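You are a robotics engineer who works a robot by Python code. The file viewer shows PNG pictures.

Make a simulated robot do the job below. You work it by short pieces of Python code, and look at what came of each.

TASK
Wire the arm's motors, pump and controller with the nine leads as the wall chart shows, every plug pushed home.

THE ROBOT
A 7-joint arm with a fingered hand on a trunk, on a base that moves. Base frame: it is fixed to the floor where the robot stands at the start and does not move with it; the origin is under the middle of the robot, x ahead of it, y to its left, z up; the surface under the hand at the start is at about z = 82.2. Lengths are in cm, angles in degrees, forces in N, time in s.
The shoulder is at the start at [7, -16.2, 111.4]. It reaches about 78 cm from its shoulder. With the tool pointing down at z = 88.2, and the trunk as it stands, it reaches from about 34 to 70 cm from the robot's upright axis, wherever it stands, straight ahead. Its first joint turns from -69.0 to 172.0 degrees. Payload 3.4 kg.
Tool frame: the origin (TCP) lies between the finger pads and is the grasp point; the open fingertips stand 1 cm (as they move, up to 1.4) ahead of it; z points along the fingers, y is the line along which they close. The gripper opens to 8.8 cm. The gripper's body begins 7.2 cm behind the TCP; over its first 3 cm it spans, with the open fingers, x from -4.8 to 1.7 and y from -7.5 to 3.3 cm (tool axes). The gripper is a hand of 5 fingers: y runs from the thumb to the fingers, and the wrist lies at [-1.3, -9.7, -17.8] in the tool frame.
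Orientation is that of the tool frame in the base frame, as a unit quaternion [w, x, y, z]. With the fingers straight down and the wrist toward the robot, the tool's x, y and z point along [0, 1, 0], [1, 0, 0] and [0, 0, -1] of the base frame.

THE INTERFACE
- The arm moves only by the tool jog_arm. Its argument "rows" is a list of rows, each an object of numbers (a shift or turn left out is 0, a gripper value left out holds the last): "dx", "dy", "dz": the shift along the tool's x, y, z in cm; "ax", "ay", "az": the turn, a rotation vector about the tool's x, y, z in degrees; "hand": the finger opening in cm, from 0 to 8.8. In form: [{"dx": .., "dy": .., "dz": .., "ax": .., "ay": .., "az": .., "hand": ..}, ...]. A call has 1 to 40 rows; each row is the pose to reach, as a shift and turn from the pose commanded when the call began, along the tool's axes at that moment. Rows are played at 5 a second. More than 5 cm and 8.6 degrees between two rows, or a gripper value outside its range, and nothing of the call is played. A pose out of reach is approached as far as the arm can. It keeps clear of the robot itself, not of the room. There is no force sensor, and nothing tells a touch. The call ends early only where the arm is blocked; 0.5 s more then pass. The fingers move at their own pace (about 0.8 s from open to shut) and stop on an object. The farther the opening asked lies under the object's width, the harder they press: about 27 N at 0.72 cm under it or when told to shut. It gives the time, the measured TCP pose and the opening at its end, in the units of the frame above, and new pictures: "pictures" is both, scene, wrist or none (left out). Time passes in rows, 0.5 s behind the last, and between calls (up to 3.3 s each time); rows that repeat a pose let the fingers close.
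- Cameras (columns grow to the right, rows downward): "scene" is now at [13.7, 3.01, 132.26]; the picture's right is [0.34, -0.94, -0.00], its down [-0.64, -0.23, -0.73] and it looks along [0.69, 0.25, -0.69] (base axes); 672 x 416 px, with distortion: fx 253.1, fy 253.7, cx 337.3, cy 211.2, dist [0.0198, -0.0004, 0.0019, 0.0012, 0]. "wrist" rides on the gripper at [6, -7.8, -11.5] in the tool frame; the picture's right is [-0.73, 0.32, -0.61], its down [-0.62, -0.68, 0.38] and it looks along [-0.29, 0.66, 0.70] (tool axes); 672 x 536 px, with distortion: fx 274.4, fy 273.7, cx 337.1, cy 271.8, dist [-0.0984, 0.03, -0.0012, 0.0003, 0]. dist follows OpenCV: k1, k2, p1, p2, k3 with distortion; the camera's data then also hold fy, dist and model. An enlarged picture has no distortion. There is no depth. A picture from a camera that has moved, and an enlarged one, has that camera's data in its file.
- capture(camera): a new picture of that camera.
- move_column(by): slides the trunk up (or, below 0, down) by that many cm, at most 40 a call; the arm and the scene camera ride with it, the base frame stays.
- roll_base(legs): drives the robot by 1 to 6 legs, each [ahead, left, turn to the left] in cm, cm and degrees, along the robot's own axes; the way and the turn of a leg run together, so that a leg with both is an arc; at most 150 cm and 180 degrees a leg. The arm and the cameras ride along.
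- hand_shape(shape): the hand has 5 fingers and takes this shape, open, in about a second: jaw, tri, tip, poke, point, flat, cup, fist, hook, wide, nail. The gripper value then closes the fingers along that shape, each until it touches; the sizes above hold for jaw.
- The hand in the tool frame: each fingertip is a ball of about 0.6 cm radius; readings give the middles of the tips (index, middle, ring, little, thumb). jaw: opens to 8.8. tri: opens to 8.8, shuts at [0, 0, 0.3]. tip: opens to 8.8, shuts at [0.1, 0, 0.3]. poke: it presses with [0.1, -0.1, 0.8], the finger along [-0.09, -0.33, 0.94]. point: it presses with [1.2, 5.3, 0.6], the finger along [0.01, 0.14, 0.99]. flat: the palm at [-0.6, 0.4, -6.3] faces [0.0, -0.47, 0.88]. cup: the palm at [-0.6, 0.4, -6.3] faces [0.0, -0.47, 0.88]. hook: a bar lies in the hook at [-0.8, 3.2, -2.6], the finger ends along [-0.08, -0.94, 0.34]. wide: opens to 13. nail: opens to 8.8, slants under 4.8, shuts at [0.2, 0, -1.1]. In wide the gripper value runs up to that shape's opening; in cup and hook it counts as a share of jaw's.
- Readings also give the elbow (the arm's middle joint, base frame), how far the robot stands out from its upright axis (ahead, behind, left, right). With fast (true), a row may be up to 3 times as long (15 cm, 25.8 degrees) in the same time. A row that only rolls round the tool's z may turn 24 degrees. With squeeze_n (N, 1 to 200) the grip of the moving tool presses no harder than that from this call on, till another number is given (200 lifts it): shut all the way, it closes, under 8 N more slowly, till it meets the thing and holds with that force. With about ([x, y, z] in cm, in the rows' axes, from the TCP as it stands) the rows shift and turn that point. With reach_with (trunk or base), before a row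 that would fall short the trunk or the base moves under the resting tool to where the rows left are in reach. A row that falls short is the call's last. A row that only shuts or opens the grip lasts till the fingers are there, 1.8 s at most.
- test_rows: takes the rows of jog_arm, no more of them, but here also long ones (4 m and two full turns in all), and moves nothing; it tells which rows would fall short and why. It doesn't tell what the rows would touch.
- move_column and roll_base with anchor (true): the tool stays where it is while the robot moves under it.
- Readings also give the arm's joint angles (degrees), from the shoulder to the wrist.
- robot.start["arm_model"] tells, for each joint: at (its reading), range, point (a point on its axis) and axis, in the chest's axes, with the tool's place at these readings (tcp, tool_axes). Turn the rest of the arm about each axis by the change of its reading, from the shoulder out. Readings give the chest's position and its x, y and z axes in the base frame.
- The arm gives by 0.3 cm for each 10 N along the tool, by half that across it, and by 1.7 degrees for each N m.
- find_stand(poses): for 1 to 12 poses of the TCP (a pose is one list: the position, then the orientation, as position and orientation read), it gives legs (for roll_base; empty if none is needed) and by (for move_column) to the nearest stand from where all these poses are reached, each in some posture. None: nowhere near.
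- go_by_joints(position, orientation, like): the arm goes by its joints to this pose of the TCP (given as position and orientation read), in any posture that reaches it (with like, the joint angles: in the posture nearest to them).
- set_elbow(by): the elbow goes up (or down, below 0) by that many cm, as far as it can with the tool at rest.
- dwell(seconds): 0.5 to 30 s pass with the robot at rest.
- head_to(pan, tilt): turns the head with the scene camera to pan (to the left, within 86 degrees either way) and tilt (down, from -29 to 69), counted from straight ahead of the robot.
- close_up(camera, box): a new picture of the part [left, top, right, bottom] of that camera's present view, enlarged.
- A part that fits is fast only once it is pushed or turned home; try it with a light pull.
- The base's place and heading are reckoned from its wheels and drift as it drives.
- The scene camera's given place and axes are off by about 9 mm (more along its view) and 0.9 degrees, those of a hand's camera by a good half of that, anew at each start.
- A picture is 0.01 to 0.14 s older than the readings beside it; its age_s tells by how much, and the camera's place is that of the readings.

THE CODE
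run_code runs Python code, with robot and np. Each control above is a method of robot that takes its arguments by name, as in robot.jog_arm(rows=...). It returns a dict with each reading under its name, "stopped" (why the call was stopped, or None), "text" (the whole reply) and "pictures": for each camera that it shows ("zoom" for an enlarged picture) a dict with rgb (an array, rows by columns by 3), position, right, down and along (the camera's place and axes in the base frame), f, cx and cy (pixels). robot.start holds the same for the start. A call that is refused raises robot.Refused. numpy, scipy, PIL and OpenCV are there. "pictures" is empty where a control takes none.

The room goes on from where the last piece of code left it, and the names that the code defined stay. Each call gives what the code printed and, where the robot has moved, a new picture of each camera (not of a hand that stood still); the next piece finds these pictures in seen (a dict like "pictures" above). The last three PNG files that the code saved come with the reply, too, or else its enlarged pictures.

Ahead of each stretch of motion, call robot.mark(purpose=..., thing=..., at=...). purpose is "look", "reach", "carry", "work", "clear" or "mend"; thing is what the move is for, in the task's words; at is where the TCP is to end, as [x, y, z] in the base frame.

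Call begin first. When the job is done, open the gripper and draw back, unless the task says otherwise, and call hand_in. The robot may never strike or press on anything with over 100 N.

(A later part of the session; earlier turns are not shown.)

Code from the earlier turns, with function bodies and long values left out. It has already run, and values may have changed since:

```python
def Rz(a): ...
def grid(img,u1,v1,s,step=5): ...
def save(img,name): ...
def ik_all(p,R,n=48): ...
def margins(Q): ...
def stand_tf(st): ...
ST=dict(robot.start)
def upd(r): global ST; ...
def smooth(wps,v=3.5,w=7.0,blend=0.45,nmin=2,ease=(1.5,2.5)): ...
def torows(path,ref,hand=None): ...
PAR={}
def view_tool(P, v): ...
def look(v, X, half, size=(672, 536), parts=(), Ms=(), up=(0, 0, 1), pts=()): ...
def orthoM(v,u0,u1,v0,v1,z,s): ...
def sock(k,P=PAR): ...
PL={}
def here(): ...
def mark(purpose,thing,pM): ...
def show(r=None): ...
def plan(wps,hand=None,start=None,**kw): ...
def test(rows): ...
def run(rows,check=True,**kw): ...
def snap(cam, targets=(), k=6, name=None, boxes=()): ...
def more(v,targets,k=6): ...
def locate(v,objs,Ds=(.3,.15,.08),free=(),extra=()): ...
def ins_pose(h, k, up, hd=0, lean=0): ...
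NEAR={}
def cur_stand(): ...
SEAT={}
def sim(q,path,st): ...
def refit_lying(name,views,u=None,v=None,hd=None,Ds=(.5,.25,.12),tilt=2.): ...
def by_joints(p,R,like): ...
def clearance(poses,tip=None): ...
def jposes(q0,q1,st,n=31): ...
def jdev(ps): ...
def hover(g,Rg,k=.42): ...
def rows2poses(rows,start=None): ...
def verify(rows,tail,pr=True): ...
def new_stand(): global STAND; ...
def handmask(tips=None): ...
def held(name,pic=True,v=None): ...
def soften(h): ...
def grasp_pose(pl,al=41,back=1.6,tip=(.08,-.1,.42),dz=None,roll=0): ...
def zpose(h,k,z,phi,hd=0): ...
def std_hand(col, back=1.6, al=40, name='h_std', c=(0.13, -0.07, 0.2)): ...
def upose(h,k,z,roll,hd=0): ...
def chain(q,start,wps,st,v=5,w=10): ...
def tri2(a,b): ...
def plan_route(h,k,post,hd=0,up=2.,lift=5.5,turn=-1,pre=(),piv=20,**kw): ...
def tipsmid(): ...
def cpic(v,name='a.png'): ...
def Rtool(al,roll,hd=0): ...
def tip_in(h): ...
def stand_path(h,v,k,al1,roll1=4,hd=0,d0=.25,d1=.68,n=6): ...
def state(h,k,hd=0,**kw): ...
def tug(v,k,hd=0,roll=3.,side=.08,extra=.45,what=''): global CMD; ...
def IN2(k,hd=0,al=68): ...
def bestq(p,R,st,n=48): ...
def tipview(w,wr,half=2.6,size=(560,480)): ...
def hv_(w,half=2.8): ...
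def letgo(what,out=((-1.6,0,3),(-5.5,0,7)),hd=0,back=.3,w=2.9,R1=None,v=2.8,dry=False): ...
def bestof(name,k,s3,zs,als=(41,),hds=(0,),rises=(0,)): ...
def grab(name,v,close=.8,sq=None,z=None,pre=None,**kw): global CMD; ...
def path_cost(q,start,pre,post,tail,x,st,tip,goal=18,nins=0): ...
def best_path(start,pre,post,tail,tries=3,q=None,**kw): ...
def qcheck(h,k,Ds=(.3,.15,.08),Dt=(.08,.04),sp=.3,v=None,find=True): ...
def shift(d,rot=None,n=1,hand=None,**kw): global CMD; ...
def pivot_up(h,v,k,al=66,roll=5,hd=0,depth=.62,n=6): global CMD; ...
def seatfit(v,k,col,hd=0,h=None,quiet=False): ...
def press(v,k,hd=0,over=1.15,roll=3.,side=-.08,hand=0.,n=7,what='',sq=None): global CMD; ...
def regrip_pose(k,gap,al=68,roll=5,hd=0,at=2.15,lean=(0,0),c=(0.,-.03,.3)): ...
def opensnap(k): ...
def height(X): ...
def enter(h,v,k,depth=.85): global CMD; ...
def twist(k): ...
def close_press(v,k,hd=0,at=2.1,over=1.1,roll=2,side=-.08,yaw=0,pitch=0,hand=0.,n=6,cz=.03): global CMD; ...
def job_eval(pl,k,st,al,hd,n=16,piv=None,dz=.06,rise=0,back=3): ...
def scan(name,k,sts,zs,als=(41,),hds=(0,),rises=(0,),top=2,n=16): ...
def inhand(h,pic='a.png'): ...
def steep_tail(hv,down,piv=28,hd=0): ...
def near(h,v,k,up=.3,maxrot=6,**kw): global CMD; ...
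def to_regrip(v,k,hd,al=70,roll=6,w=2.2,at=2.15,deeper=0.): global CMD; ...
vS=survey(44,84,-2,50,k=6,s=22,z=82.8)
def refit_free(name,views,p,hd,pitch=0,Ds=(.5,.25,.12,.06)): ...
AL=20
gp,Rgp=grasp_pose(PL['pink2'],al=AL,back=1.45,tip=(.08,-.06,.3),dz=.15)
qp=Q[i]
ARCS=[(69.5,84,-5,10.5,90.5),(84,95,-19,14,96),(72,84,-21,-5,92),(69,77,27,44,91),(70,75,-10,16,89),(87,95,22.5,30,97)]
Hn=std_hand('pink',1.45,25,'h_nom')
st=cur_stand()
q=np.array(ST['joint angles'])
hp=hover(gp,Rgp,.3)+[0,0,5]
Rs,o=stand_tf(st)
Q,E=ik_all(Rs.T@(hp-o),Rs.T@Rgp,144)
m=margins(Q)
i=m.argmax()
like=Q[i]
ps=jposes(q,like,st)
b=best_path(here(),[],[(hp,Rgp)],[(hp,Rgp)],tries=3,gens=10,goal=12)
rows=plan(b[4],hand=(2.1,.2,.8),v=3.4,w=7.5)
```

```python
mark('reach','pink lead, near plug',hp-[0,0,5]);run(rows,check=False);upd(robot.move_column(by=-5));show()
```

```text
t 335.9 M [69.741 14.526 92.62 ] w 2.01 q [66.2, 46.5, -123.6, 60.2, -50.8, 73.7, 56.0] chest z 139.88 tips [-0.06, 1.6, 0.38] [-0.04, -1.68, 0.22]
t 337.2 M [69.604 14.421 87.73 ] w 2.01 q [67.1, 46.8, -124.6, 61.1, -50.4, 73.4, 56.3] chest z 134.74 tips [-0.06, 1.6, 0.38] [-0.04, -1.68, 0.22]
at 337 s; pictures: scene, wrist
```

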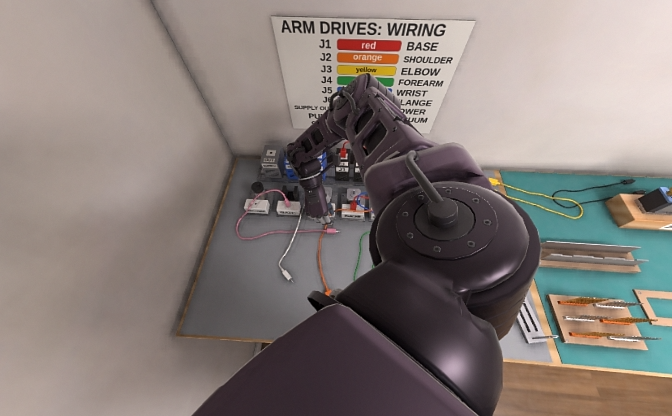

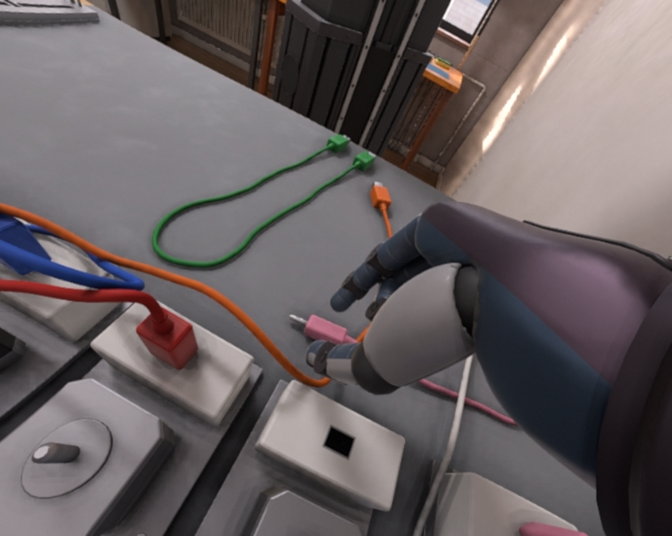

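```python
P=PL['pink2'].local()[0];va=snap('wrist',[P+[0,1,0]]);more(va,[sock('ELBOW'),sock('GATE'),sock('ELBOW')+[0,4,0],sock('BASE')],4);va['mask']=handmask();va['hide']=[p.body for p in SEAT.values()]
Ms=locate(va,NEAR['ELBOW']+NEAR['GATE']+NEAR['BASE'],(.3,.12,.05));va['hide']=[]
Ms=refit_free('pink2',[va,vS],P,-87,5,Ds=(.25,.12,.06));save(look(va,P+[0,1,0],5,(640,520),Ms=Ms),'a.png');print(view_tool(PAR,va)[0],here()[0])
st=cur_stand();gp,Rgp=grasp_pose(PL['pink2'],al=AL,back=1.45,tip=(.08,-.06,.3),dz=.15);Qd,md,ix,_=chain(ST['joint angles'],here(),[(gp,Rgp)],st,2,5);print(gp,Qd[-1].round(),md.round())
ARCS[-1]=(88,95,23,30,94)
for HD in (0,15):
    hvn=ins_pose(Hn,'STOP',1.6,HD,lean=2);Z=Rz(np.radians(HD));print('hd',HD)
    b=best_path((gp,Rgp),[(gp+[-1,0,5],Rgp)],[(hvn[0]+Z@[-5,-1,3],hvn[1]),hvn],steep_tail(hvn,4.1,43,HD),q=Qd[-1],tip=(2.7,-.1,1.4),nins=3,tries=2,gens=12,goal=12)
```

```text
w141_ n 108 med 0.49 in 0.99 vn [-0.168  0.035 -0.051  0.088  0.064  0.007]
pink2 at [67.543 13.171 82.796] heading -86.9 pitch -5.0 roll 1.3 n 144 med 0.15 in 1.00 [0.01 0.   0.01 0.48 1.06 0.33]
[69.493 14.493 87.708] [69.604 14.421 87.73 ]
[67.396 14.788 83.328] [  60.   41. -123.   54.  -49.   70.   54.] [ 7.  9. 10. 11.]
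hd 0
18.6 14 2.8 [  43.   70.  -94.   88.  138.   43. -114.] [[66.0, 15.0, 88.0], [71.0, 16.0, 99.0], [77.0, 22.0, 98.0], [85.0, 19.0, 99.0], [90.0, 20.0, 96.0]]
25.9 10 4.2 [  51.   70. -105.   88.  138.   45. -111.] [[66.0, 15.0, 88.0], [76.0, 16.0, 103.0], [85.0, 20.0, 97.0], [85.0, 19.0, 99.0], [90.0, 20.0, 96.0]]
hd 15
15.0 15 3.3 [ -9.  54. -10.  82.  23.   0. -41.] [[66.0, 15.0, 88.0], [72.0, 23.0, 92.0], [74.0, 23.0, 94.0], [85.0, 18.0, 99.0], [90.0, 20.0, 96.0]]
15.2 12 4.0 [ -9.  54. -10.  82.   9.   0. -27.] [[66.0, 15.0, 88.0], [71.0, 22.0, 96.0], [78.0, 25.0, 97.0], [85.0, 18.0, 99.0], [90.0, 20.0, 96.0]]
at 337 s; pictures: a.png
```

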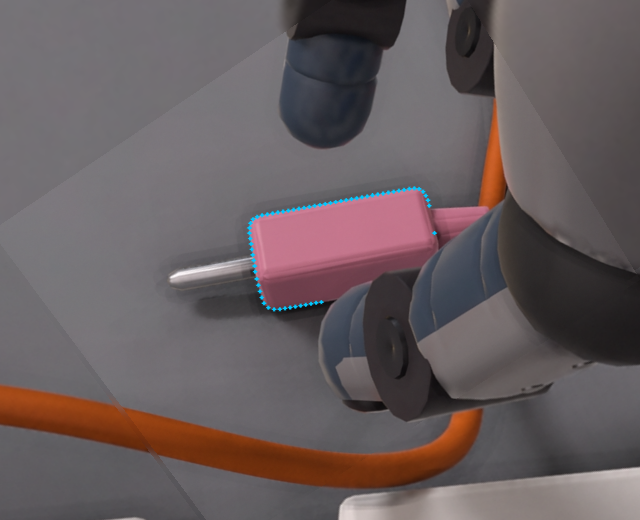

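```python
mark('reach','pink lead, near plug',gp);grab('pink2',va,close=.4,sq=16,z=83.25,al=AL,back=1.6,tip=(.08,-.06,.3))
H,vh=held('pink2');p,Rp=H.local();print('fingers at',Rp.T@(tipsmid()-p));t,R=here();cands=[]
for HD in (-10,5,28):
    hv=ins_pose(H,'STOP',1.6,HD,lean=2);Z=Rz(np.radians(HD));print('hd',HD);tail=steep_tail(hv,4.1,43,HD)
    b=best_path((t,R),[(t+[-1,0,5],R)],[(hv[0]+Z@[-5,-1,3],hv[1]),hv],tail,tip=(2.7,-.1,1.4),nins=3,tries=2,gens=12,goal=12);cands.append((HD,hv,tail,b))
```

```text
t 340.2 M [67.517 14.913 83.26 ] w 0.94 q [60.0, 41.2, -123.0, 54.4, -49.5, 69.7, 54.1] chest z 134.74 tips [0.12, 0.87, 0.34] [-0.07, -0.99, 0.2]
in hand: pinch [ 0.015 -0.177  0.282] tip [ 2.765 -0.323  1.47 ] axis [ 0.917 -0.049  0.396] alpha 23.4 wide [-0.019 -0.997 -0.08 ] sd [0.019 0.028 0.041 1.674 0.816 1.194]
w142_ n 49 med 0.19 in 1.00 vn [0. 0. 0. 0. 0. 0.]
fingers at [-1.601 -0.115  0.022]
hd -10
14.5 15 3.8 [  9.  62. -46.  89. -41. -41.  46.] [[67.0, 15.0, 88.0], [69.0, 21.0, 93.0], [73.0, 22.0, 94.0], [85.0, 20.0, 99.0], [90.0, 20.0, 96.0]]
13.8 16 3.5 [  4.  59. -36.  89. -40. -38.  40.] [[67.0, 15.0, 88.0], [69.0, 19.0, 92.0], [81.0, 21.0, 97.0], [85.0, 20.0, 99.0], [90.0, 20.0, 96.0]]
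hd 5
16.9 16 3.9 [  14.   69.  -56.   84.  114.   30. -106.] [[67.0, 15.0, 88.0], [64.0, 13.0, 92.0], [72.0, 23.0, 96.0], [85.0, 19.0, 99.0], [90.0, 20.0, 96.0]]
17.5 13 4.1 [   9.   68.  -50.   84.  113.   28. -108.] [[67.0, 15.0, 88.0], [71.0, 22.0, 96.0], [80.0, 22.0, 97.0], [85.0, 19.0, 99.0], [90.0, 20.0, 96.0]]
hd 28
11.6 14 3.7 [ 33.  71. -83.  68.  56.  37. -49.] [[67.0, 15.0, 88.0], [71.0, 24.0, 91.0], [78.0, 22.0, 99.0], [86.0, 17.0, 99.0], [90.0, 20.0, 96.0]]
12.5 12 3.4 [ 36.  72. -89.  68.  58.  38. -50.] [[67.0, 15.0, 88.0], [65.0, 20.0, 94.0], [73.0, 18.0, 95.0], [86.0, 17.0, 99.0], [90.0, 20.0, 96.0]]
at 340 s; pictures: scene, wrist, a.png
```

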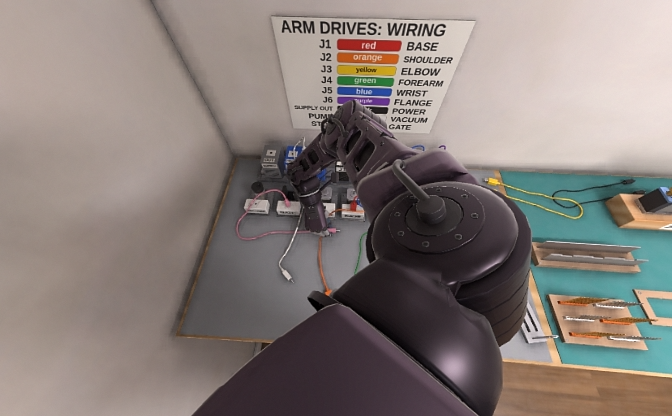

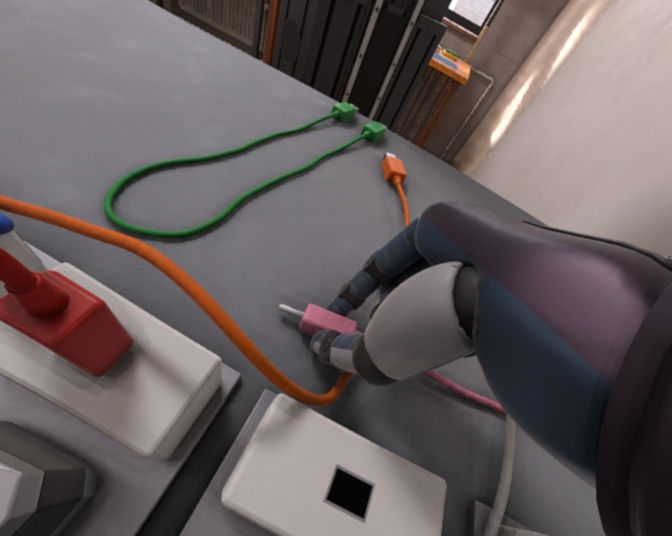

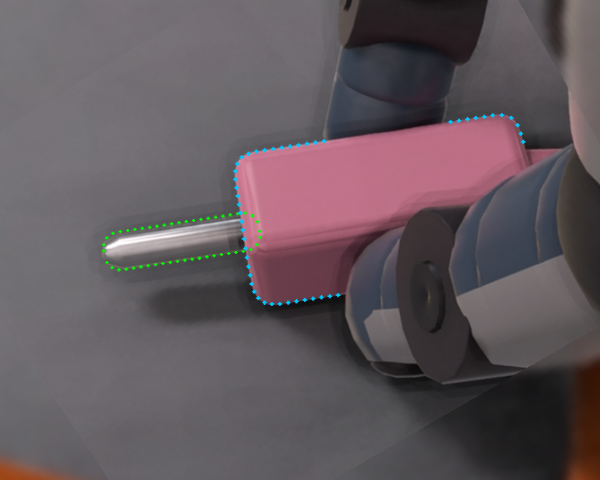

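```python
HD,hv,tail,b=cands[0];rows=plan(b[4],v=3.0,w=7);ok=verify(rows,tail);assert ok
mark('carry','pink lead to STOP',hv[0]);run(rows,check=False);CMD=hv
v=qcheck(H,'STOP');cpic(v)
```

```text
[  62.   43. -123.   58.  -50.   69.   56.]
   [  71.   56. -124.   79.  -53.   59.   68.]
   [  74.   66. -122.   90.  -54.   43.   75.]
   [  72.   75. -117.   94.  -50.   28.   71.]
   [  61.   81. -104.   92.  -30.   15.   48.]
   [ 12.  81. -53. 100. -19.  -9.  33.]
   [  3.  74. -44. 106. -30. -35.  40.]
   [  5.  64. -43.  96. -38. -45.  42.]
   [  9.  62. -43.  85. -32. -31.  46.]
   [ 44.  82. -79.  99.  23. -18.  36.]
end [  7.  61. -42.  89. -40. -40.  44.] margin 12.0 max step 14.0
every row is in reach
t 345.6 M [89.686 20.502 95.94 ] w 1.09 q [12.6, 63.3, -50.6, 88.5, -39.9, -42.0, 47.5] chest z 134.82 tips [0.06, 0.79, 0.34] [0.13, -1.15, 0.23]
w143_ n 123 med 0.49 in 0.96 vn [ 0.044 -0.053 -0.126 -0.152  0.098  0.054]
good 61 of 83 alpha 17.5 fingers at [-1.6  -0.03  0.04] w 1.09
tip - STOP [-0.198 -0.175  1.446] lean (tip towards u,v) deg [-8.1 -1.8] twist -5.4
at 346 s; pictures: scene, wrist, a.png
```

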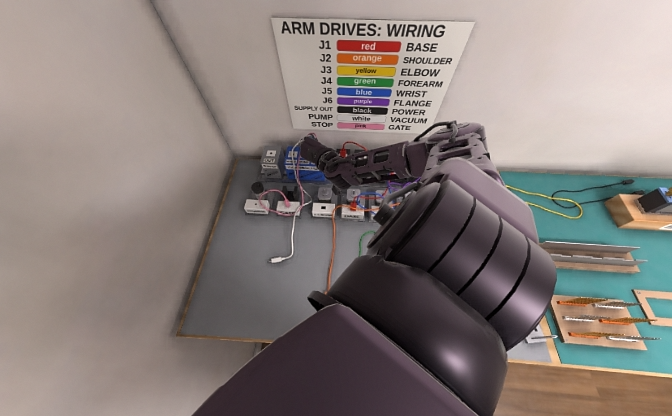

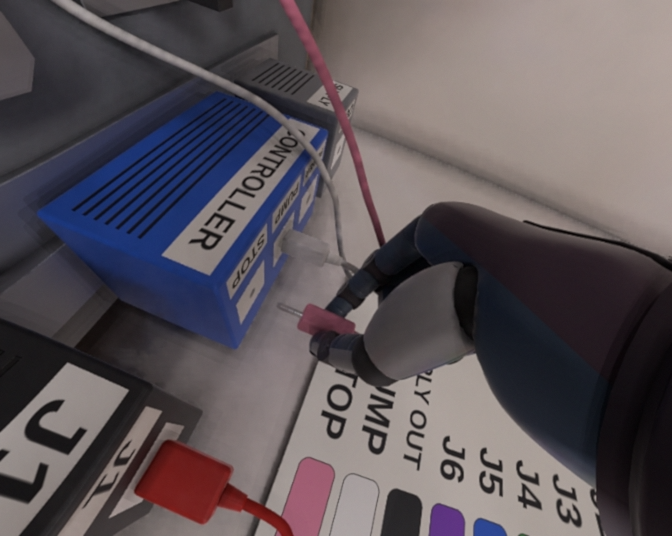

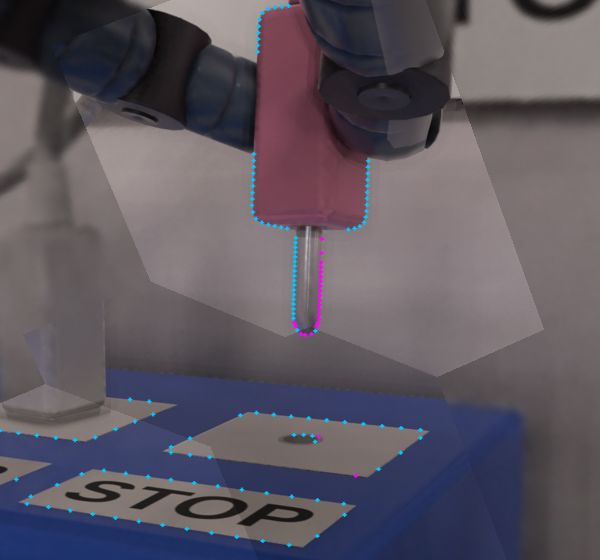

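```python
import inspect
near(H,v,'STOP',up=.35,maxrot=4)
v=qcheck(H,'STOP');cpic(v)
```

```text
t 347.0 M [89.656 20.678 94.75 ] w 1.1 q [11.2, 59.7, -50.0, 84.3, -48.9, -43.5, 51.7] chest z 134.82 tips [0.06, 0.79, 0.34] [0.13, -1.15, 0.23]
w144_ n 139 med 0.45 in 0.87 vn [ 0.007 -0.038  0.022 -0.045  0.004  0.024]
good 57 of 79 alpha 18.9 fingers at [-1.6  -0.01  0.07] w 1.1
tip - STOP [0.045 0.123 0.372] lean (tip towards u,v) deg [-2.6  0.9] twist -8.2
at 347 s; pictures: scene, wrist, a.png
```

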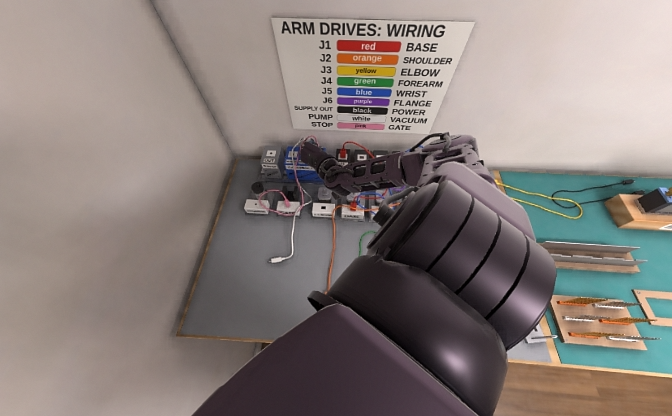

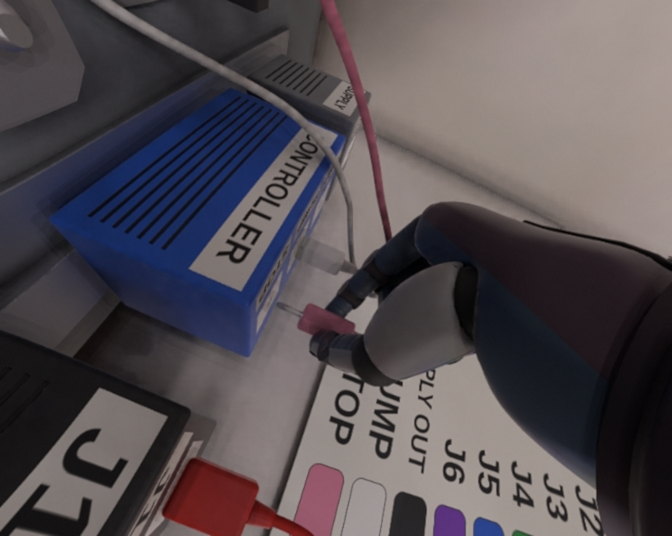

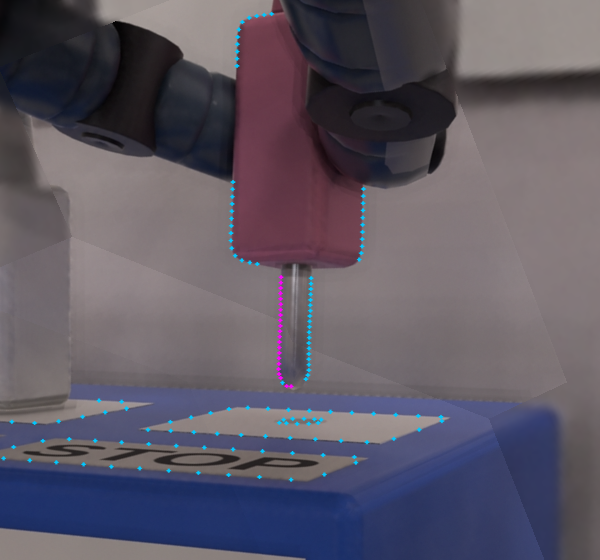

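```python
enter(H,v,'STOP',.85)
v=state(H,'STOP',HD)
```

```text
t 348.4 M [89.595 20.446 93.57 ] w 1.08 q [12.1, 58.7, -51.9, 82.1, -50.8, -43.7, 54.2] chest z 134.7 tips [0.22, 0.88, 0.26] [0.12, -1.07, 0.23]
w145_ n 134 med 1.67 in 0.48 vn [ 0.012  0.03   0.011 -0.116 -0.249  0.053]
STOP: gap 0.677 off [0.035 0.037] lean [-0.9 -2.1] points 40
fingers at [-1.52 -0.06  0.07] defl [-0.02  0.09  0.1 ] w 1.08 [0.22, 0.88, 0.26] [0.12, -1.07, 0.23]
at 349 s; pictures: scene, wrist, a.png
```

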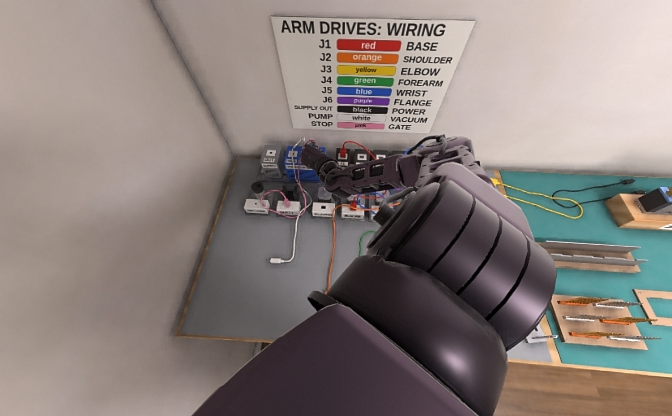

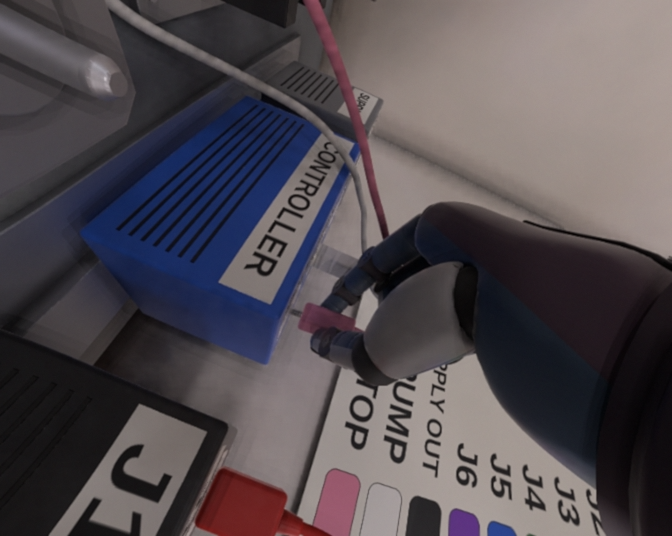

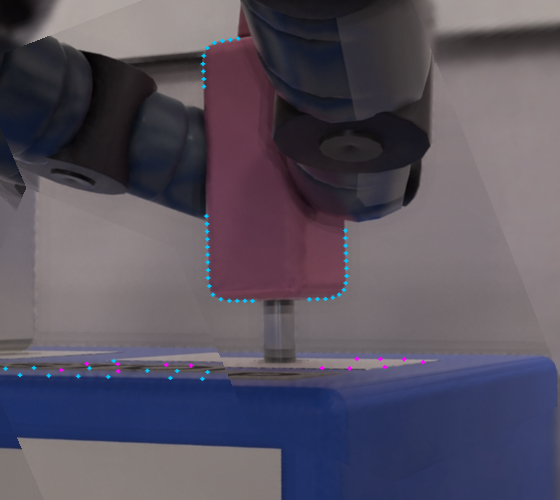

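```python
print(twist('STOP'))
HD=-9
tg=regrip_pose('STOP',.5,70,6,HD,2.15,v['lean']*.5)
mv=smooth([CMD,tg],v=1.2,w=7.5)
Q,E,er=sim(ST['joint angles'],mv+[(tg[0]-[0,0,1.9],tg[1])],cur_stand());print(Q[::2].round(),margins(Q).round(),er.max() if hasattr(er,'max') else er)
print(test(torows(mv+[(tg[0]-[0,0,1.9],tg[1])],CMD)))
```

```text
-6.680140015900956
[[  12.   59.  -52.   82.  -48.  -42.   54.]
 [  15.   65.  -52.   85.  -33.  -32.   53.]
 [  22.   69.  -58.   84.  -13.  -20.   49.]
 [  42.   73.  -81.   79.   15.   -7.   39.]
 [  59.   72. -103.   75.   26.    0.   38.]] [39. 44. 49. 55. 60. 62. 64. 50. 44. 51.] 0.000995771546025414
every row is in reach
at 349 s; pictures: scene, wrist
```

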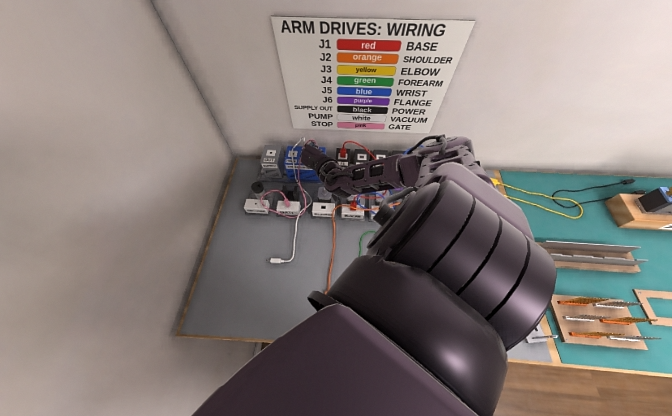

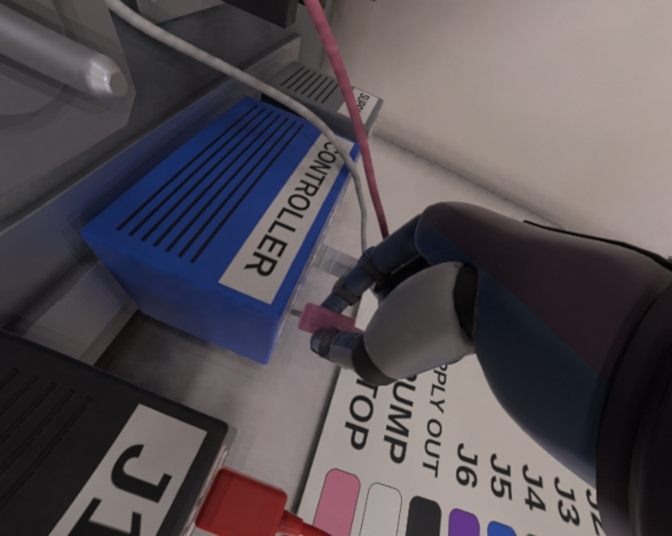

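```python
to_regrip(v,'STOP',HD,w=2.2,deeper=.25)
v=state(H,'STOP',HD,v=opensnap('STOP'))
```

```text
t 352.6 M [89.678 20.442 94.15 ] w 2.4 q [58.7, 72.6, -102.0, 75.6, 26.7, 0.1, 36.7] chest z 134.72 tips [0.06, 1.69, 0.31] [0.01, -1.8, 0.19]
w146_ n 219 med 0.61 in 0.87 vn [-0.014 -0.001  0.028  0.017 -0.029  0.014]
STOP: gap 0.661 off [ 0.046 -0.027] lean [-3.5  0.6] points 48
fingers at [-1.99 -0.12  0.22] defl [ 0.03  0.04 -0.07] w 2.4 [0.06, 1.69, 0.31] [0.01, -1.8, 0.19]
at 353 s; pictures: scene, wrist, a.png
```

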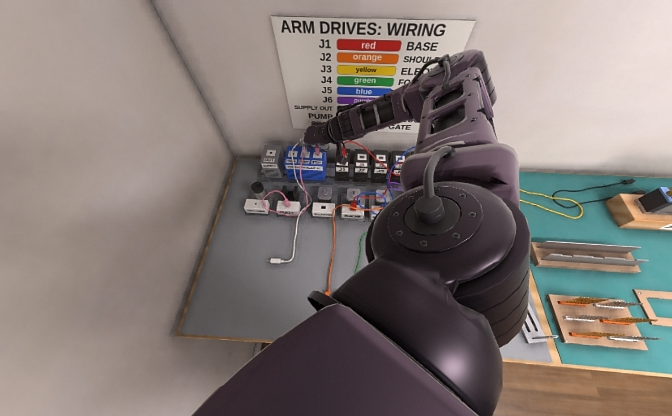

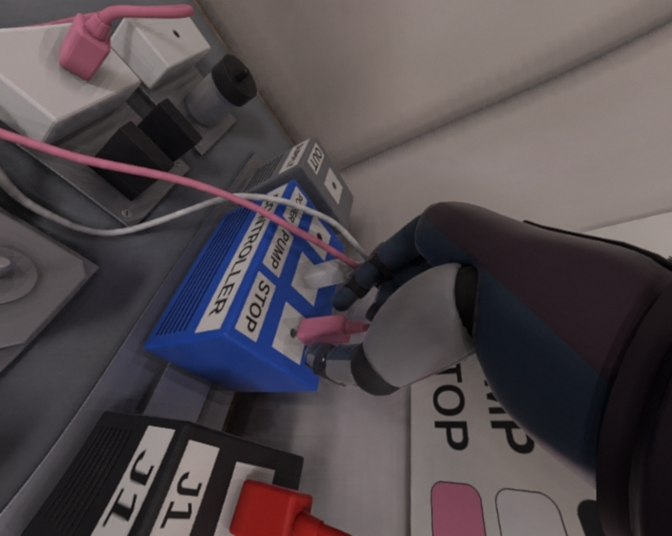

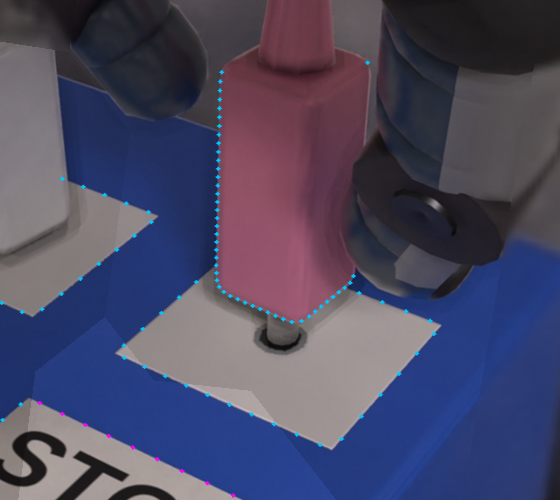

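```python
print(twist('STOP'))
close_press(v,'STOP',HD,over=1.2,side=-.1,pitch=6,cz=0)
v=state(H,'STOP',HD)
```

```text
-2.6120220503317877
t 356.5 M [89.561 20.195 93.45 ] w 0.54 q [64.6, 69.6, -113.6, 68.4, 31.8, 10.5, 40.4] chest z 134.74 tips [0.15, 0.95, 0.25] [-0.36, -0.81, 0.19]
w147_ n 218 med 0.52 in 0.86 vn [-0.003  0.074 -0.08   0.037 -0.023 -0.025]
STOP: gap -0.007 off [-0.009 -0.022] lean [-0.3  1.4] points 37
fingers at [-1.98 -0.11  0.07] defl [-0.18  0.05  0.99] w 0.54 [0.15, 0.95, 0.25] [-0.36, -0.81, 0.19]
at 356 s; pictures: scene, wrist, a.png
```

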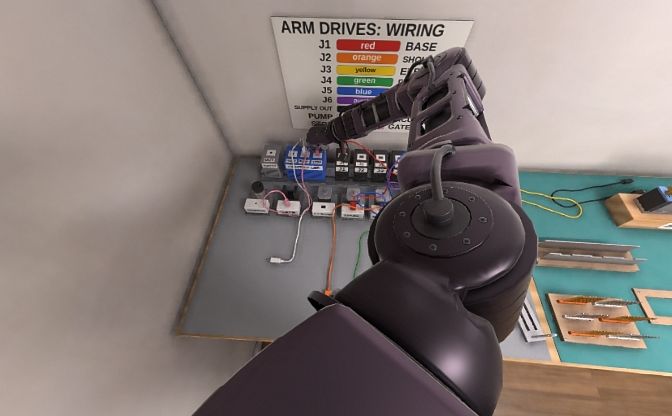

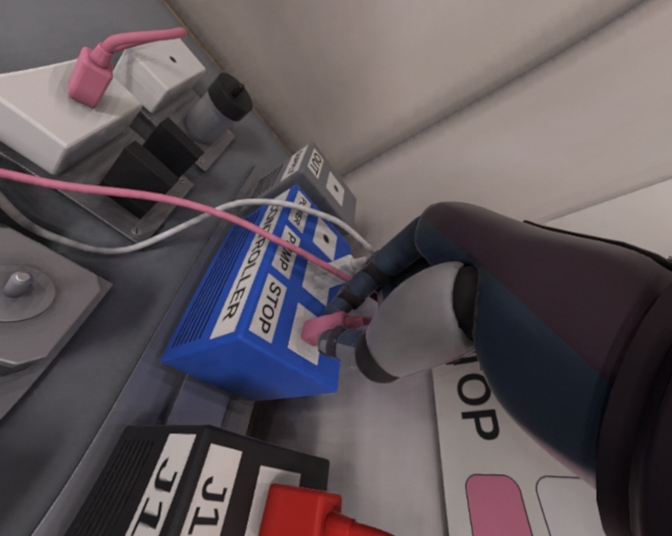

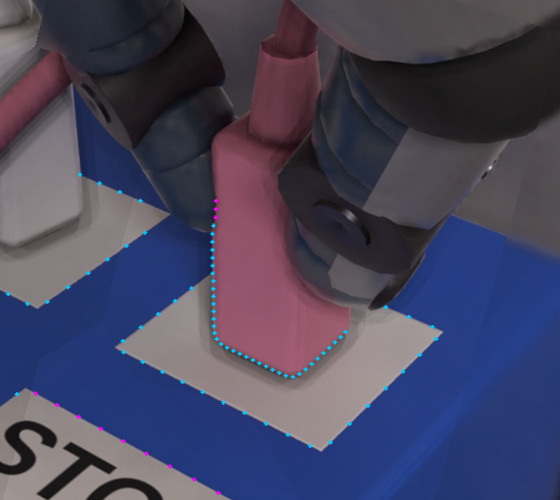

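```python
tug(v,'STOP',HD,roll=2,side=.1,extra=.38,what='pink')
v=state(H,'STOP',HD)
```

```text
t 357.4 M [89.722 20.313 93.65 ] w 0.5 q [72.6, 69.3, -122.6, 70.3, 28.3, 8.9, 46.1] chest z 134.68 tips [0.1, 0.84, 0.3] [-0.08, -0.9, 0.09]
w148_ n 221 med 0.58 in 0.89 vn [ 0.042  0.001  0.011  0.048 -0.035 -0.066]
STOP: gap 0.036 off [ 0.018 -0.017] lean [-2.4  0.4] points 42
fingers at [-2.17 -0.07  0.07] defl [ 0.05  0.04 -0.33] w 0.5 [0.1, 0.84, 0.3] [-0.08, -0.9, 0.09]
at 357 s; pictures: scene, wrist, a.png
```

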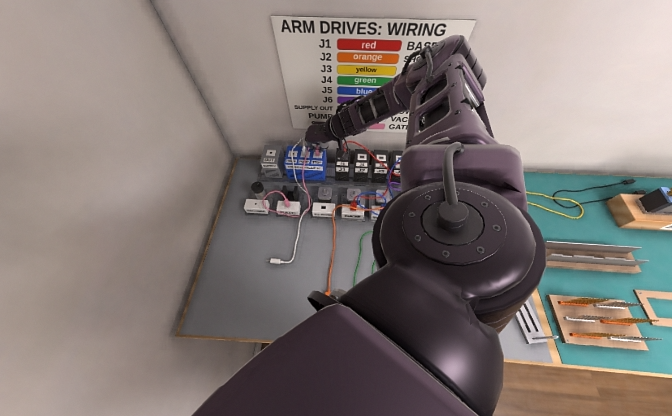

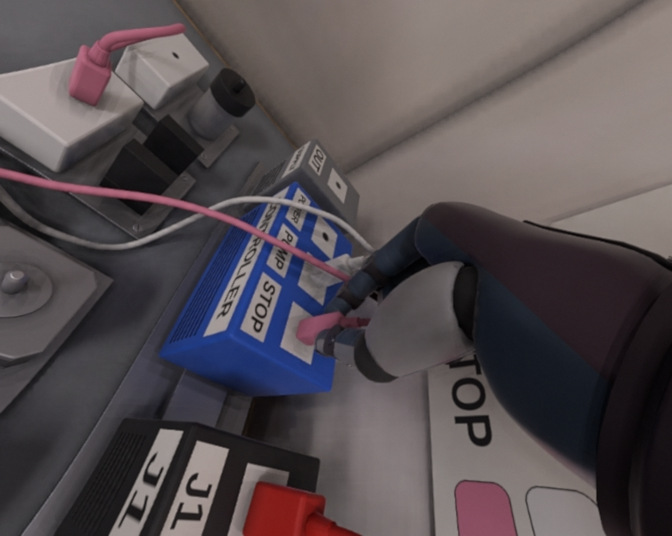

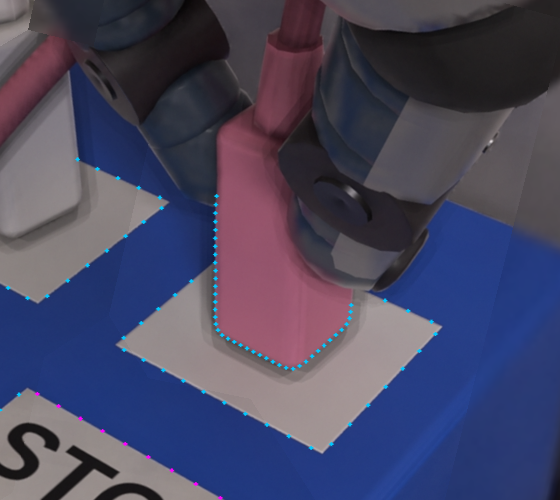

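```python
vs=snap('scene',[sock('STOP')+[0,0,4],np.array([75,28,88.]),np.array([58,30,83.]),np.array([47,14,83.])])
save(look(vs,sock('STOP')+[-3,2,3],13,(700,600)),'a.png')
save(look(vs,np.array([66,28,84.]),18,(700,600)),'b.png')
vw=snap('wrist',[sock('STOP')+[0,0,5],sock('STOP')+[-3,4,5]],k=4)
save(look(vw,sock('STOP')+[-1,1,5],7,(700,600)),'c.png')
```

```text
at 357 s; pictures: a.png, b.png, c.png
```

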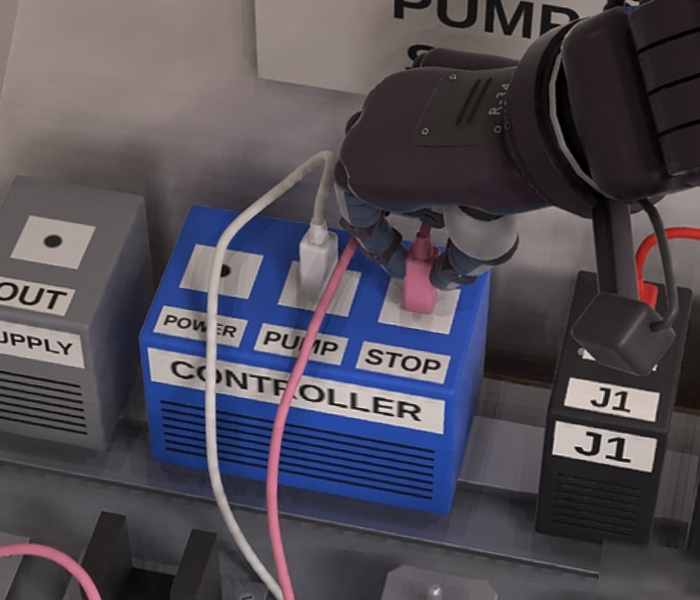

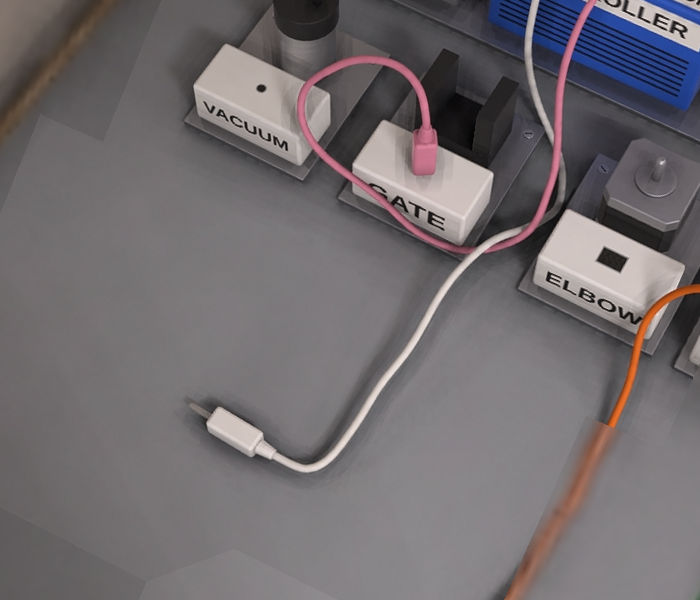

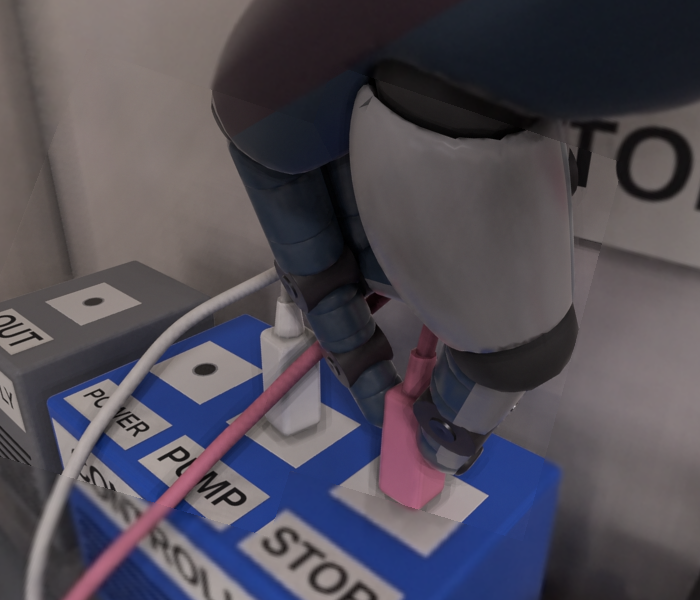

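```python
def px2M(v,img_pt,z): pass
vs=snap('scene',[np.array([56,30,83.]),np.array([47,14,83.]),np.array([66,28,83.]),np.array([74,33,86.])])
im=orthoM(vs,44,84,8,48,82.8,18);save(grid(im,84,48,18),'a.png')
print(PL['white1'].local()[0],PL['white1'].heading(),ARCS)
```

```text
[52.478 24.741 82.804] -133.738059030712 [(69.5, 84, -5, 10.5, 90.5), (84, 95, -19, 14, 96), (72, 84, -21, -5, 92), (69, 77, 27, 44, 91), (70, 75, -10, 16, 89), (88, 95, 23, 30, 94)]
at 357 s; pictures: a.png
```

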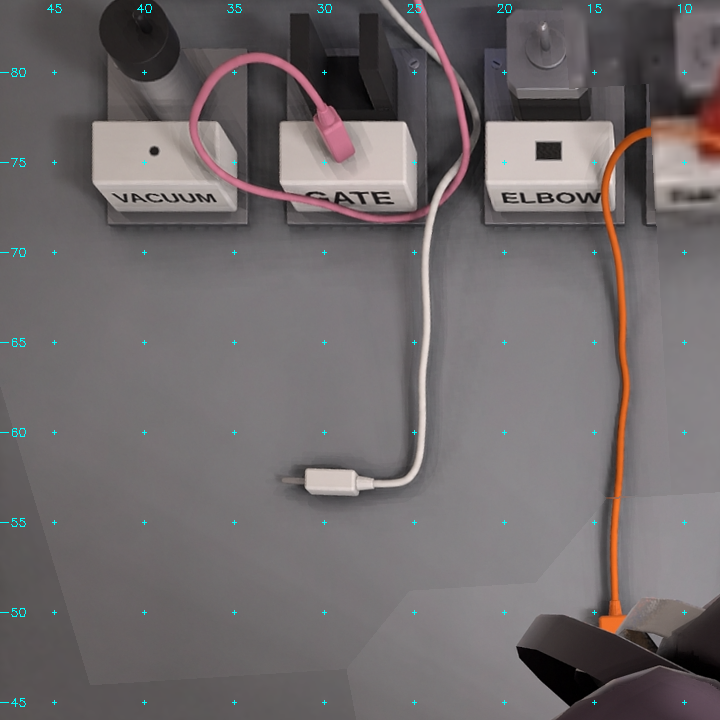

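```python
SOFT=True
Ms=refit_lying('white1',[vs],u=57.4,v=31.0,hd=88)
save(look(vs,PL['white1'].local()[0]+[0,-1,0],4,(600,500),Ms=Ms),'a.png')
import time;t0=time.time()
o=scan('white1','VACUUM',[cur_stand()[:3]],(134.7,138,141),als=(40,),hds=(-10,5,20,35),top=8)
print(time.time()-t0)
```

```text
white1 at [57.281 30.937 82.804] heading 88.1 pitch 0.0 roll -0.8 n 79 med 0.14 in 1.00
white1 VACUUM 23 [25.  6. 55.] 138 40 35 0 [-11.  24. -41.  89. 132.  50. -34.] [  34.   47.  -75.   76.  129.    9. -129.]
white1 VACUUM 22 [25.  6. 55.] 138 40 20 0 [-11.  24. -41.  89. -48. -50. 146.] [ 35.  45. -79.  81. -30. -29.  39.]
white1 VACUUM 19 [25.  6. 55.] 141 40 5 0 [ -8.  21. -42.  80. -54. -46. 153.] [ 33.  36. -76.  73. -29. -42.  42.]
white1 VACUUM 19 [25.  6. 55.] 141 40 20 0 [ -8.  21. -42.  80. -54. -46. 153.] [ 33.  40. -79.  72. -40. -26.  47.]
white1 VACUUM 19 [25.  6. 55.] 138 40 5 0 [-11.  24. -41.  89. -48. -50. 146.] [ 34.  39. -75.  81. -23. -46.  37.]
white1 VACUUM 18 [25.  6. 55.] 141 40 35 0 [ -8.  21. -42.  80. -54. -46. 153.] [ 23.  39. -56.  68. -84.   0.  71.]
white1 VACUUM 18 [25.  6. 55.] 134.7 40 35 0 [-12.  26. -39.  99. -44. -54. 139.] [ 40.  52. -81.  85. -34. -13.  38.]
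white1 VACUUM 18 [25.  6. 55.] 134.7 40 20 0 [-12.  26. -39.  99. -44. -54. 139.] [ 37.  48. -78.  89. -22. -32.  31.]
1.3620011806488037
at 357 s; pictures: a.png
```

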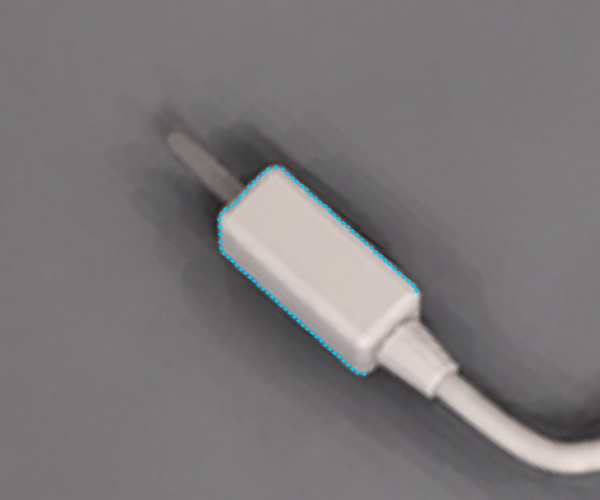

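```python
letgo('pink plug in STOP',out=((-.5,0,3),(-1.8,0,6.2)),hd=HD,w=2.2)
t,R=here();mark('clear','pink plug in STOP',t+[0,0,3.5]);r=robot.move_column(by=3.5);show(r)
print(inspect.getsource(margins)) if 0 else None
print(robot.start['arm_model'].keys() if hasattr(robot.start['arm_model'],'keys') else 0)
```

```text
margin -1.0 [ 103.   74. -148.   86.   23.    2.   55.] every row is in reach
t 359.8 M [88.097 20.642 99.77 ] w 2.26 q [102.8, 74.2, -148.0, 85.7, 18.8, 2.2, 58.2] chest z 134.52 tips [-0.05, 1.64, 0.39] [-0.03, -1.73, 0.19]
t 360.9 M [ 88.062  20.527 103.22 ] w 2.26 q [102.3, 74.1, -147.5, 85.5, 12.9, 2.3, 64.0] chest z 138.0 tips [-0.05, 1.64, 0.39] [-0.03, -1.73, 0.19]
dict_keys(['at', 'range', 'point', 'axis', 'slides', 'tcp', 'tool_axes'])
at 361 s; pictures: scene, wrist
```

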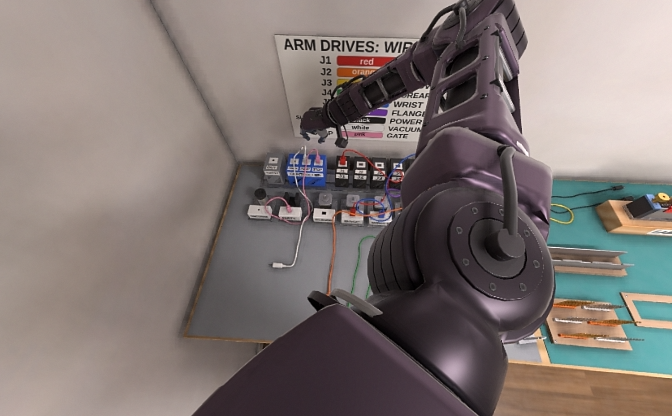

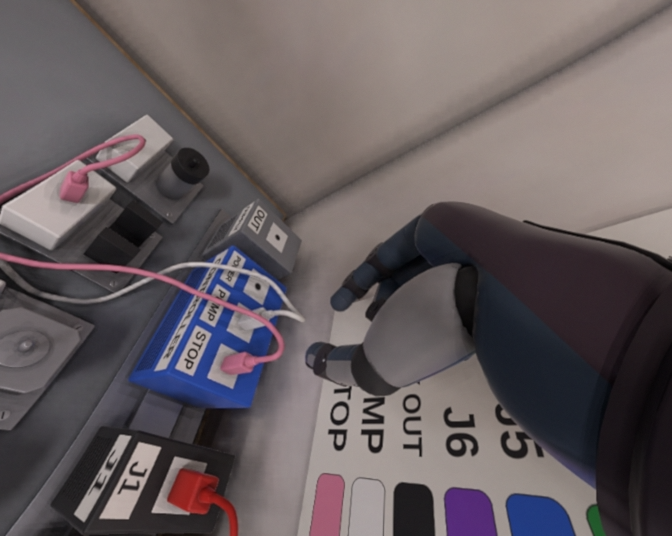

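```python
print(robot.start['arm_model']['range'])
g,Rg=grasp_pose(PL['white1'],al=40,back=1.7,tip=(.08,-.06,.3));g[2]=83.17
p=hover(g,Rg,.33);st=cur_stand();Rs,o=stand_tf(st);Q,E=ik_all(Rs.T@(p-o),Rs.T@Rg,144)
print(p,st)
for like in ([-11,24,-41,89,-48,-50,146],[-11,24,-41,89,132,50,-34],[10,24,-60,89,-60,-50,146],[10,24,-60,89,120,50,-34]):
    i=np.abs(Q-like).sum(1).argmin();ps=jposes(np.array(ST['joint angles']),Q[i],st);c=clearance(ps);print(Q[i].round(),margins(Q[i:i+1]).round(),'clear',c.min().round(1),'dev,len,sink',np.round(jdev(ps),1),[x[0].round().tolist() for x in ps[::max(1,len(ps)//6)]])
```

```text
[[-66.0, 170.0], [-23.0, 147.0], [-147.0, 147.0], [2.0, 144.0], [-164.0, 164.0], [-81.0, 81.0], [-172.0, 172.0]]
[54.673 28.145 87.95 ] (np.float64(24.35759895938289), np.float64(6.290719668060082), np.float64(55.420127017076865), np.float64(134.52))
[-16.  28. -40. 113. -42. -64. 133.] [17.] clear -2.3 dev,len,sink [ 8.7 51.9  0.2] [[88.0, 21.0, 100.0], [81.0, 27.0, 95.0], [71.0, 32.0, 90.0], [61.0, 35.0, 88.0], [54.0, 37.0, 88.0], [52.0, 35.0, 88.0], [55.0, 28.0, 88.0]]
[-16.  28. -40. 113. 138.  64. -47.] [17.] clear 3.2 dev,len,sink [19.6 62.8  0. ] [[88.0, 21.0, 100.0], [75.0, 30.0, 97.0], [62.0, 37.0, 98.0], [54.0, 41.0, 101.0], [52.0, 42.0, 101.0], [55.0, 38.0, 96.0], [55.0, 28.0, 88.0]]
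[ -4.  37. -58. 113. -38. -74. 146.] [7.] clear -3.8 dev,len,sink [ 7.1 43.9  1.7] [[88.0, 21.0, 100.0], [82.0, 25.0, 95.0], [75.0, 28.0, 90.0], [66.0, 31.0, 87.0], [59.0, 33.0, 86.0], [55.0, 32.0, 87.0], [55.0, 28.0, 88.0]]
[ -4.  37. -58. 113. 142.  74. -34.] [7.] clear 3.2 dev,len,sink [17.3 56.2  0. ] [[88.0, 21.0, 100.0], [76.0, 29.0, 98.0], [64.0, 35.0, 98.0], [57.0, 39.0, 100.0], [56.0, 40.0, 100.0], [56.0, 37.0, 96.0], [55.0, 28.0, 88.0]]
at 361 s; pictures: none, as the robot has not moved
```

```python
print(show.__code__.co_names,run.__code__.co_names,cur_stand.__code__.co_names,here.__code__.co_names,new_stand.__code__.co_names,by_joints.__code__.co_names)
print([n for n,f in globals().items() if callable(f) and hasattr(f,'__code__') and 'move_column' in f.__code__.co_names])
print(type(ST),r['position'],ST['position'])
```

```text
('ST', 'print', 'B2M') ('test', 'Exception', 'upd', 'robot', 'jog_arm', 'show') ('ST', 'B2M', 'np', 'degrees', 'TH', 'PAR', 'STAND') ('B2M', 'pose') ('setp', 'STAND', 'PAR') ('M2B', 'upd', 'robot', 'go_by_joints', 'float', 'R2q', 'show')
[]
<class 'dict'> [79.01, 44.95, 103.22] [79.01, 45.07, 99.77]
at 361 s; pictures: none, as the robot has not moved
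```

```python
upd(r)
def column(by,**kw):
    r=robot.move_column(by=by,**kw);upd(r);show(r);return r
st=cur_stand();Rs,o=stand_tf(st);Q,E=ik_all(Rs.T@(p-o),Rs.T@Rg,144)
print(p,st)
for like in ([-11,24,-41,89,-48,-50,146],[-11,24,-41,89,132,50,-34],[-25,24,-20,89,-60,-50,146],[-25,24,-20,89,120,50,-34]):
    i=np.abs(Q-like).sum(1).argmin();ps=jposes(np.array(ST['joint angles']),Q[i],st);c=clearance(ps);print(Q[i].round(),margins(Q[i:i+1]).round(),'clear',c.min().round(1),'dev,len,sink',np.round(jdev(ps),1),[x[0].round().tolist() for x in ps[::max(1,len(ps)//6)]])
hv=ins_pose(std_hand('white',1.7,40,'h_nom'),'VACUUM',1.6,10,lean=1)
for q0 in ([-11,24,-41,89,-48,-50,146],[-11,24,-41,89,132,50,-34]):
  for hd in (0,10,20):
    hv=ins_pose(std_hand('white',1.7,40,'h_nom'),'VACUUM',1.6,hd,lean=1);tail=steep_tail(hv,4.1,28,hd);Z=Rz(np.radians(hd))
    Qs,m,ix,ps=chain(np.array(q0,float),(g,Rg),[(g+[0,0,5.5],Rg),(hv[0]+Z@[-3,0,2],hv[1]),hv]+tail,st,4,8);print(hd,m.round(),Qs[ix[2]].round(),Qs[-4].round())
```

```text
[54.673 28.145 87.95 ] (np.float64(24.346428882521845), np.float64(6.356865184785843), np.float64(55.420127017076865), np.float64(138.0))
[-15.  26. -41. 104. -45. -59. 138.] [22.] clear 1.1 dev,len,sink [ 9.9 51.9  0. ] [[88.0, 21.0, 103.0], [82.0, 27.0, 99.0], [73.0, 33.0, 94.0], [63.0, 36.0, 91.0], [55.0, 38.0, 90.0], [53.0, 36.0, 89.0], [55.0, 28.0, 88.0]]
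[-15.  26. -41. 104. 135.  59. -42.] [22.] clear 3.5 dev,len,sink [20.4 63.   0. ] [[88.0, 21.0, 103.0], [76.0, 30.0, 101.0], [64.0, 37.0, 100.0], [55.0, 41.0, 102.0], [53.0, 43.0, 102.0], [55.0, 39.0, 97.0], [55.0, 28.0, 88.0]]
[-22.  17. -28. 104. -47. -50. 127.] [31.] clear 2.5 dev,len,sink [14.1 60.7  0. ] [[88.0, 21.0, 103.0], [80.0, 29.0, 99.0], [69.0, 36.0, 95.0], [58.0, 40.0, 92.0], [51.0, 42.0, 92.0], [51.0, 39.0, 91.0], [55.0, 28.0, 88.0]]
[-22.  17. -28. 104. 133.  50. -53.] [31.] clear 3.5 dev,len,sink [23.4 70.3  0. ] [[88.0, 21.0, 103.0], [76.0, 31.0, 101.0], [62.0, 39.0, 100.0], [52.0, 44.0, 103.0], [50.0, 45.0, 103.0], [53.0, 41.0, 98.0], [55.0, 28.0, 88.0]]
0 [26. 27. 23. 21. 20. 19. 18. 18. 17. 17. 17. 18. 18. 19. 20. 20. 22. 23. 24. 32. 35. 41. 47. 50. 50. 47. 45. 46. 47. 44.] [ 34.  37. -75.  79. -21. -49.  37.] [ 39.  43. -78.  75.   4. -22.  41.]
10 [26. 27. 23. 22. 21. 21. 21. 21. 22. 22. 23. 24. 25. 26. 28. 29. 31. 33. 34. 42. 45. 50. 50. 50. 50. 47. 50. 45. 47. 47.] [ 35.  41. -77.  80. -24. -39.  38.] [ 46.  45. -89.  72.   3. -11.  43.]
20 [26. 27. 23. 23. 23. 23. 24. 24. 25. 27. 28. 30. 31. 33. 35. 37. 39. 41. 43. 46. 49. 50. 50. 50. 50. 48. 44. 50. 46. 43. 40.] [ 36.  44. -80.  79. -30. -28.  40.] [ 51.  45. -97.  67.  -8.   1.  52.]
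0 [ 27.  27.  23.  21.  20.  19.  18.  17.  16.  14.  13.  12.  11.  10.   8.   7.   6.   5.   4.   5.   9.   3.  -4. -11. -20. -18. -19. -21. -21. -22.] [  34.   37.  -75.   79.  159.   49. -143.] [  39.   43.  -78.   75.  183.   22. -139.]
10 [ 27.  27.  23.  22.  21.  21.  21.  20.  19.  18.  17.  16.  15.  13.  12.  11.   9.   8.   6.   8.  13.   6.  -2. -11. -19. -18. -19. -21. -21. -22.] [  35.   41.  -77.   80.  156.   39. -142.] [  46.   45.  -89.   72.  183.   11. -137.]
20 [ 27.  27.  23.  23.  23.  23.  24.  24.  23.  23.  22.  21.  20.  19.  18.  17.  15.  14.  12.  10.  14.  21.  12.   4.  -3.  -8.  -8.  -8. -10. -11. -12.] [  36.   44.  -80.   79.  150.   28. -140.] [  51.   45.  -97.   67.  172.   -1. -128.]
at 361 s; pictures: none, as the robot has not moved
```

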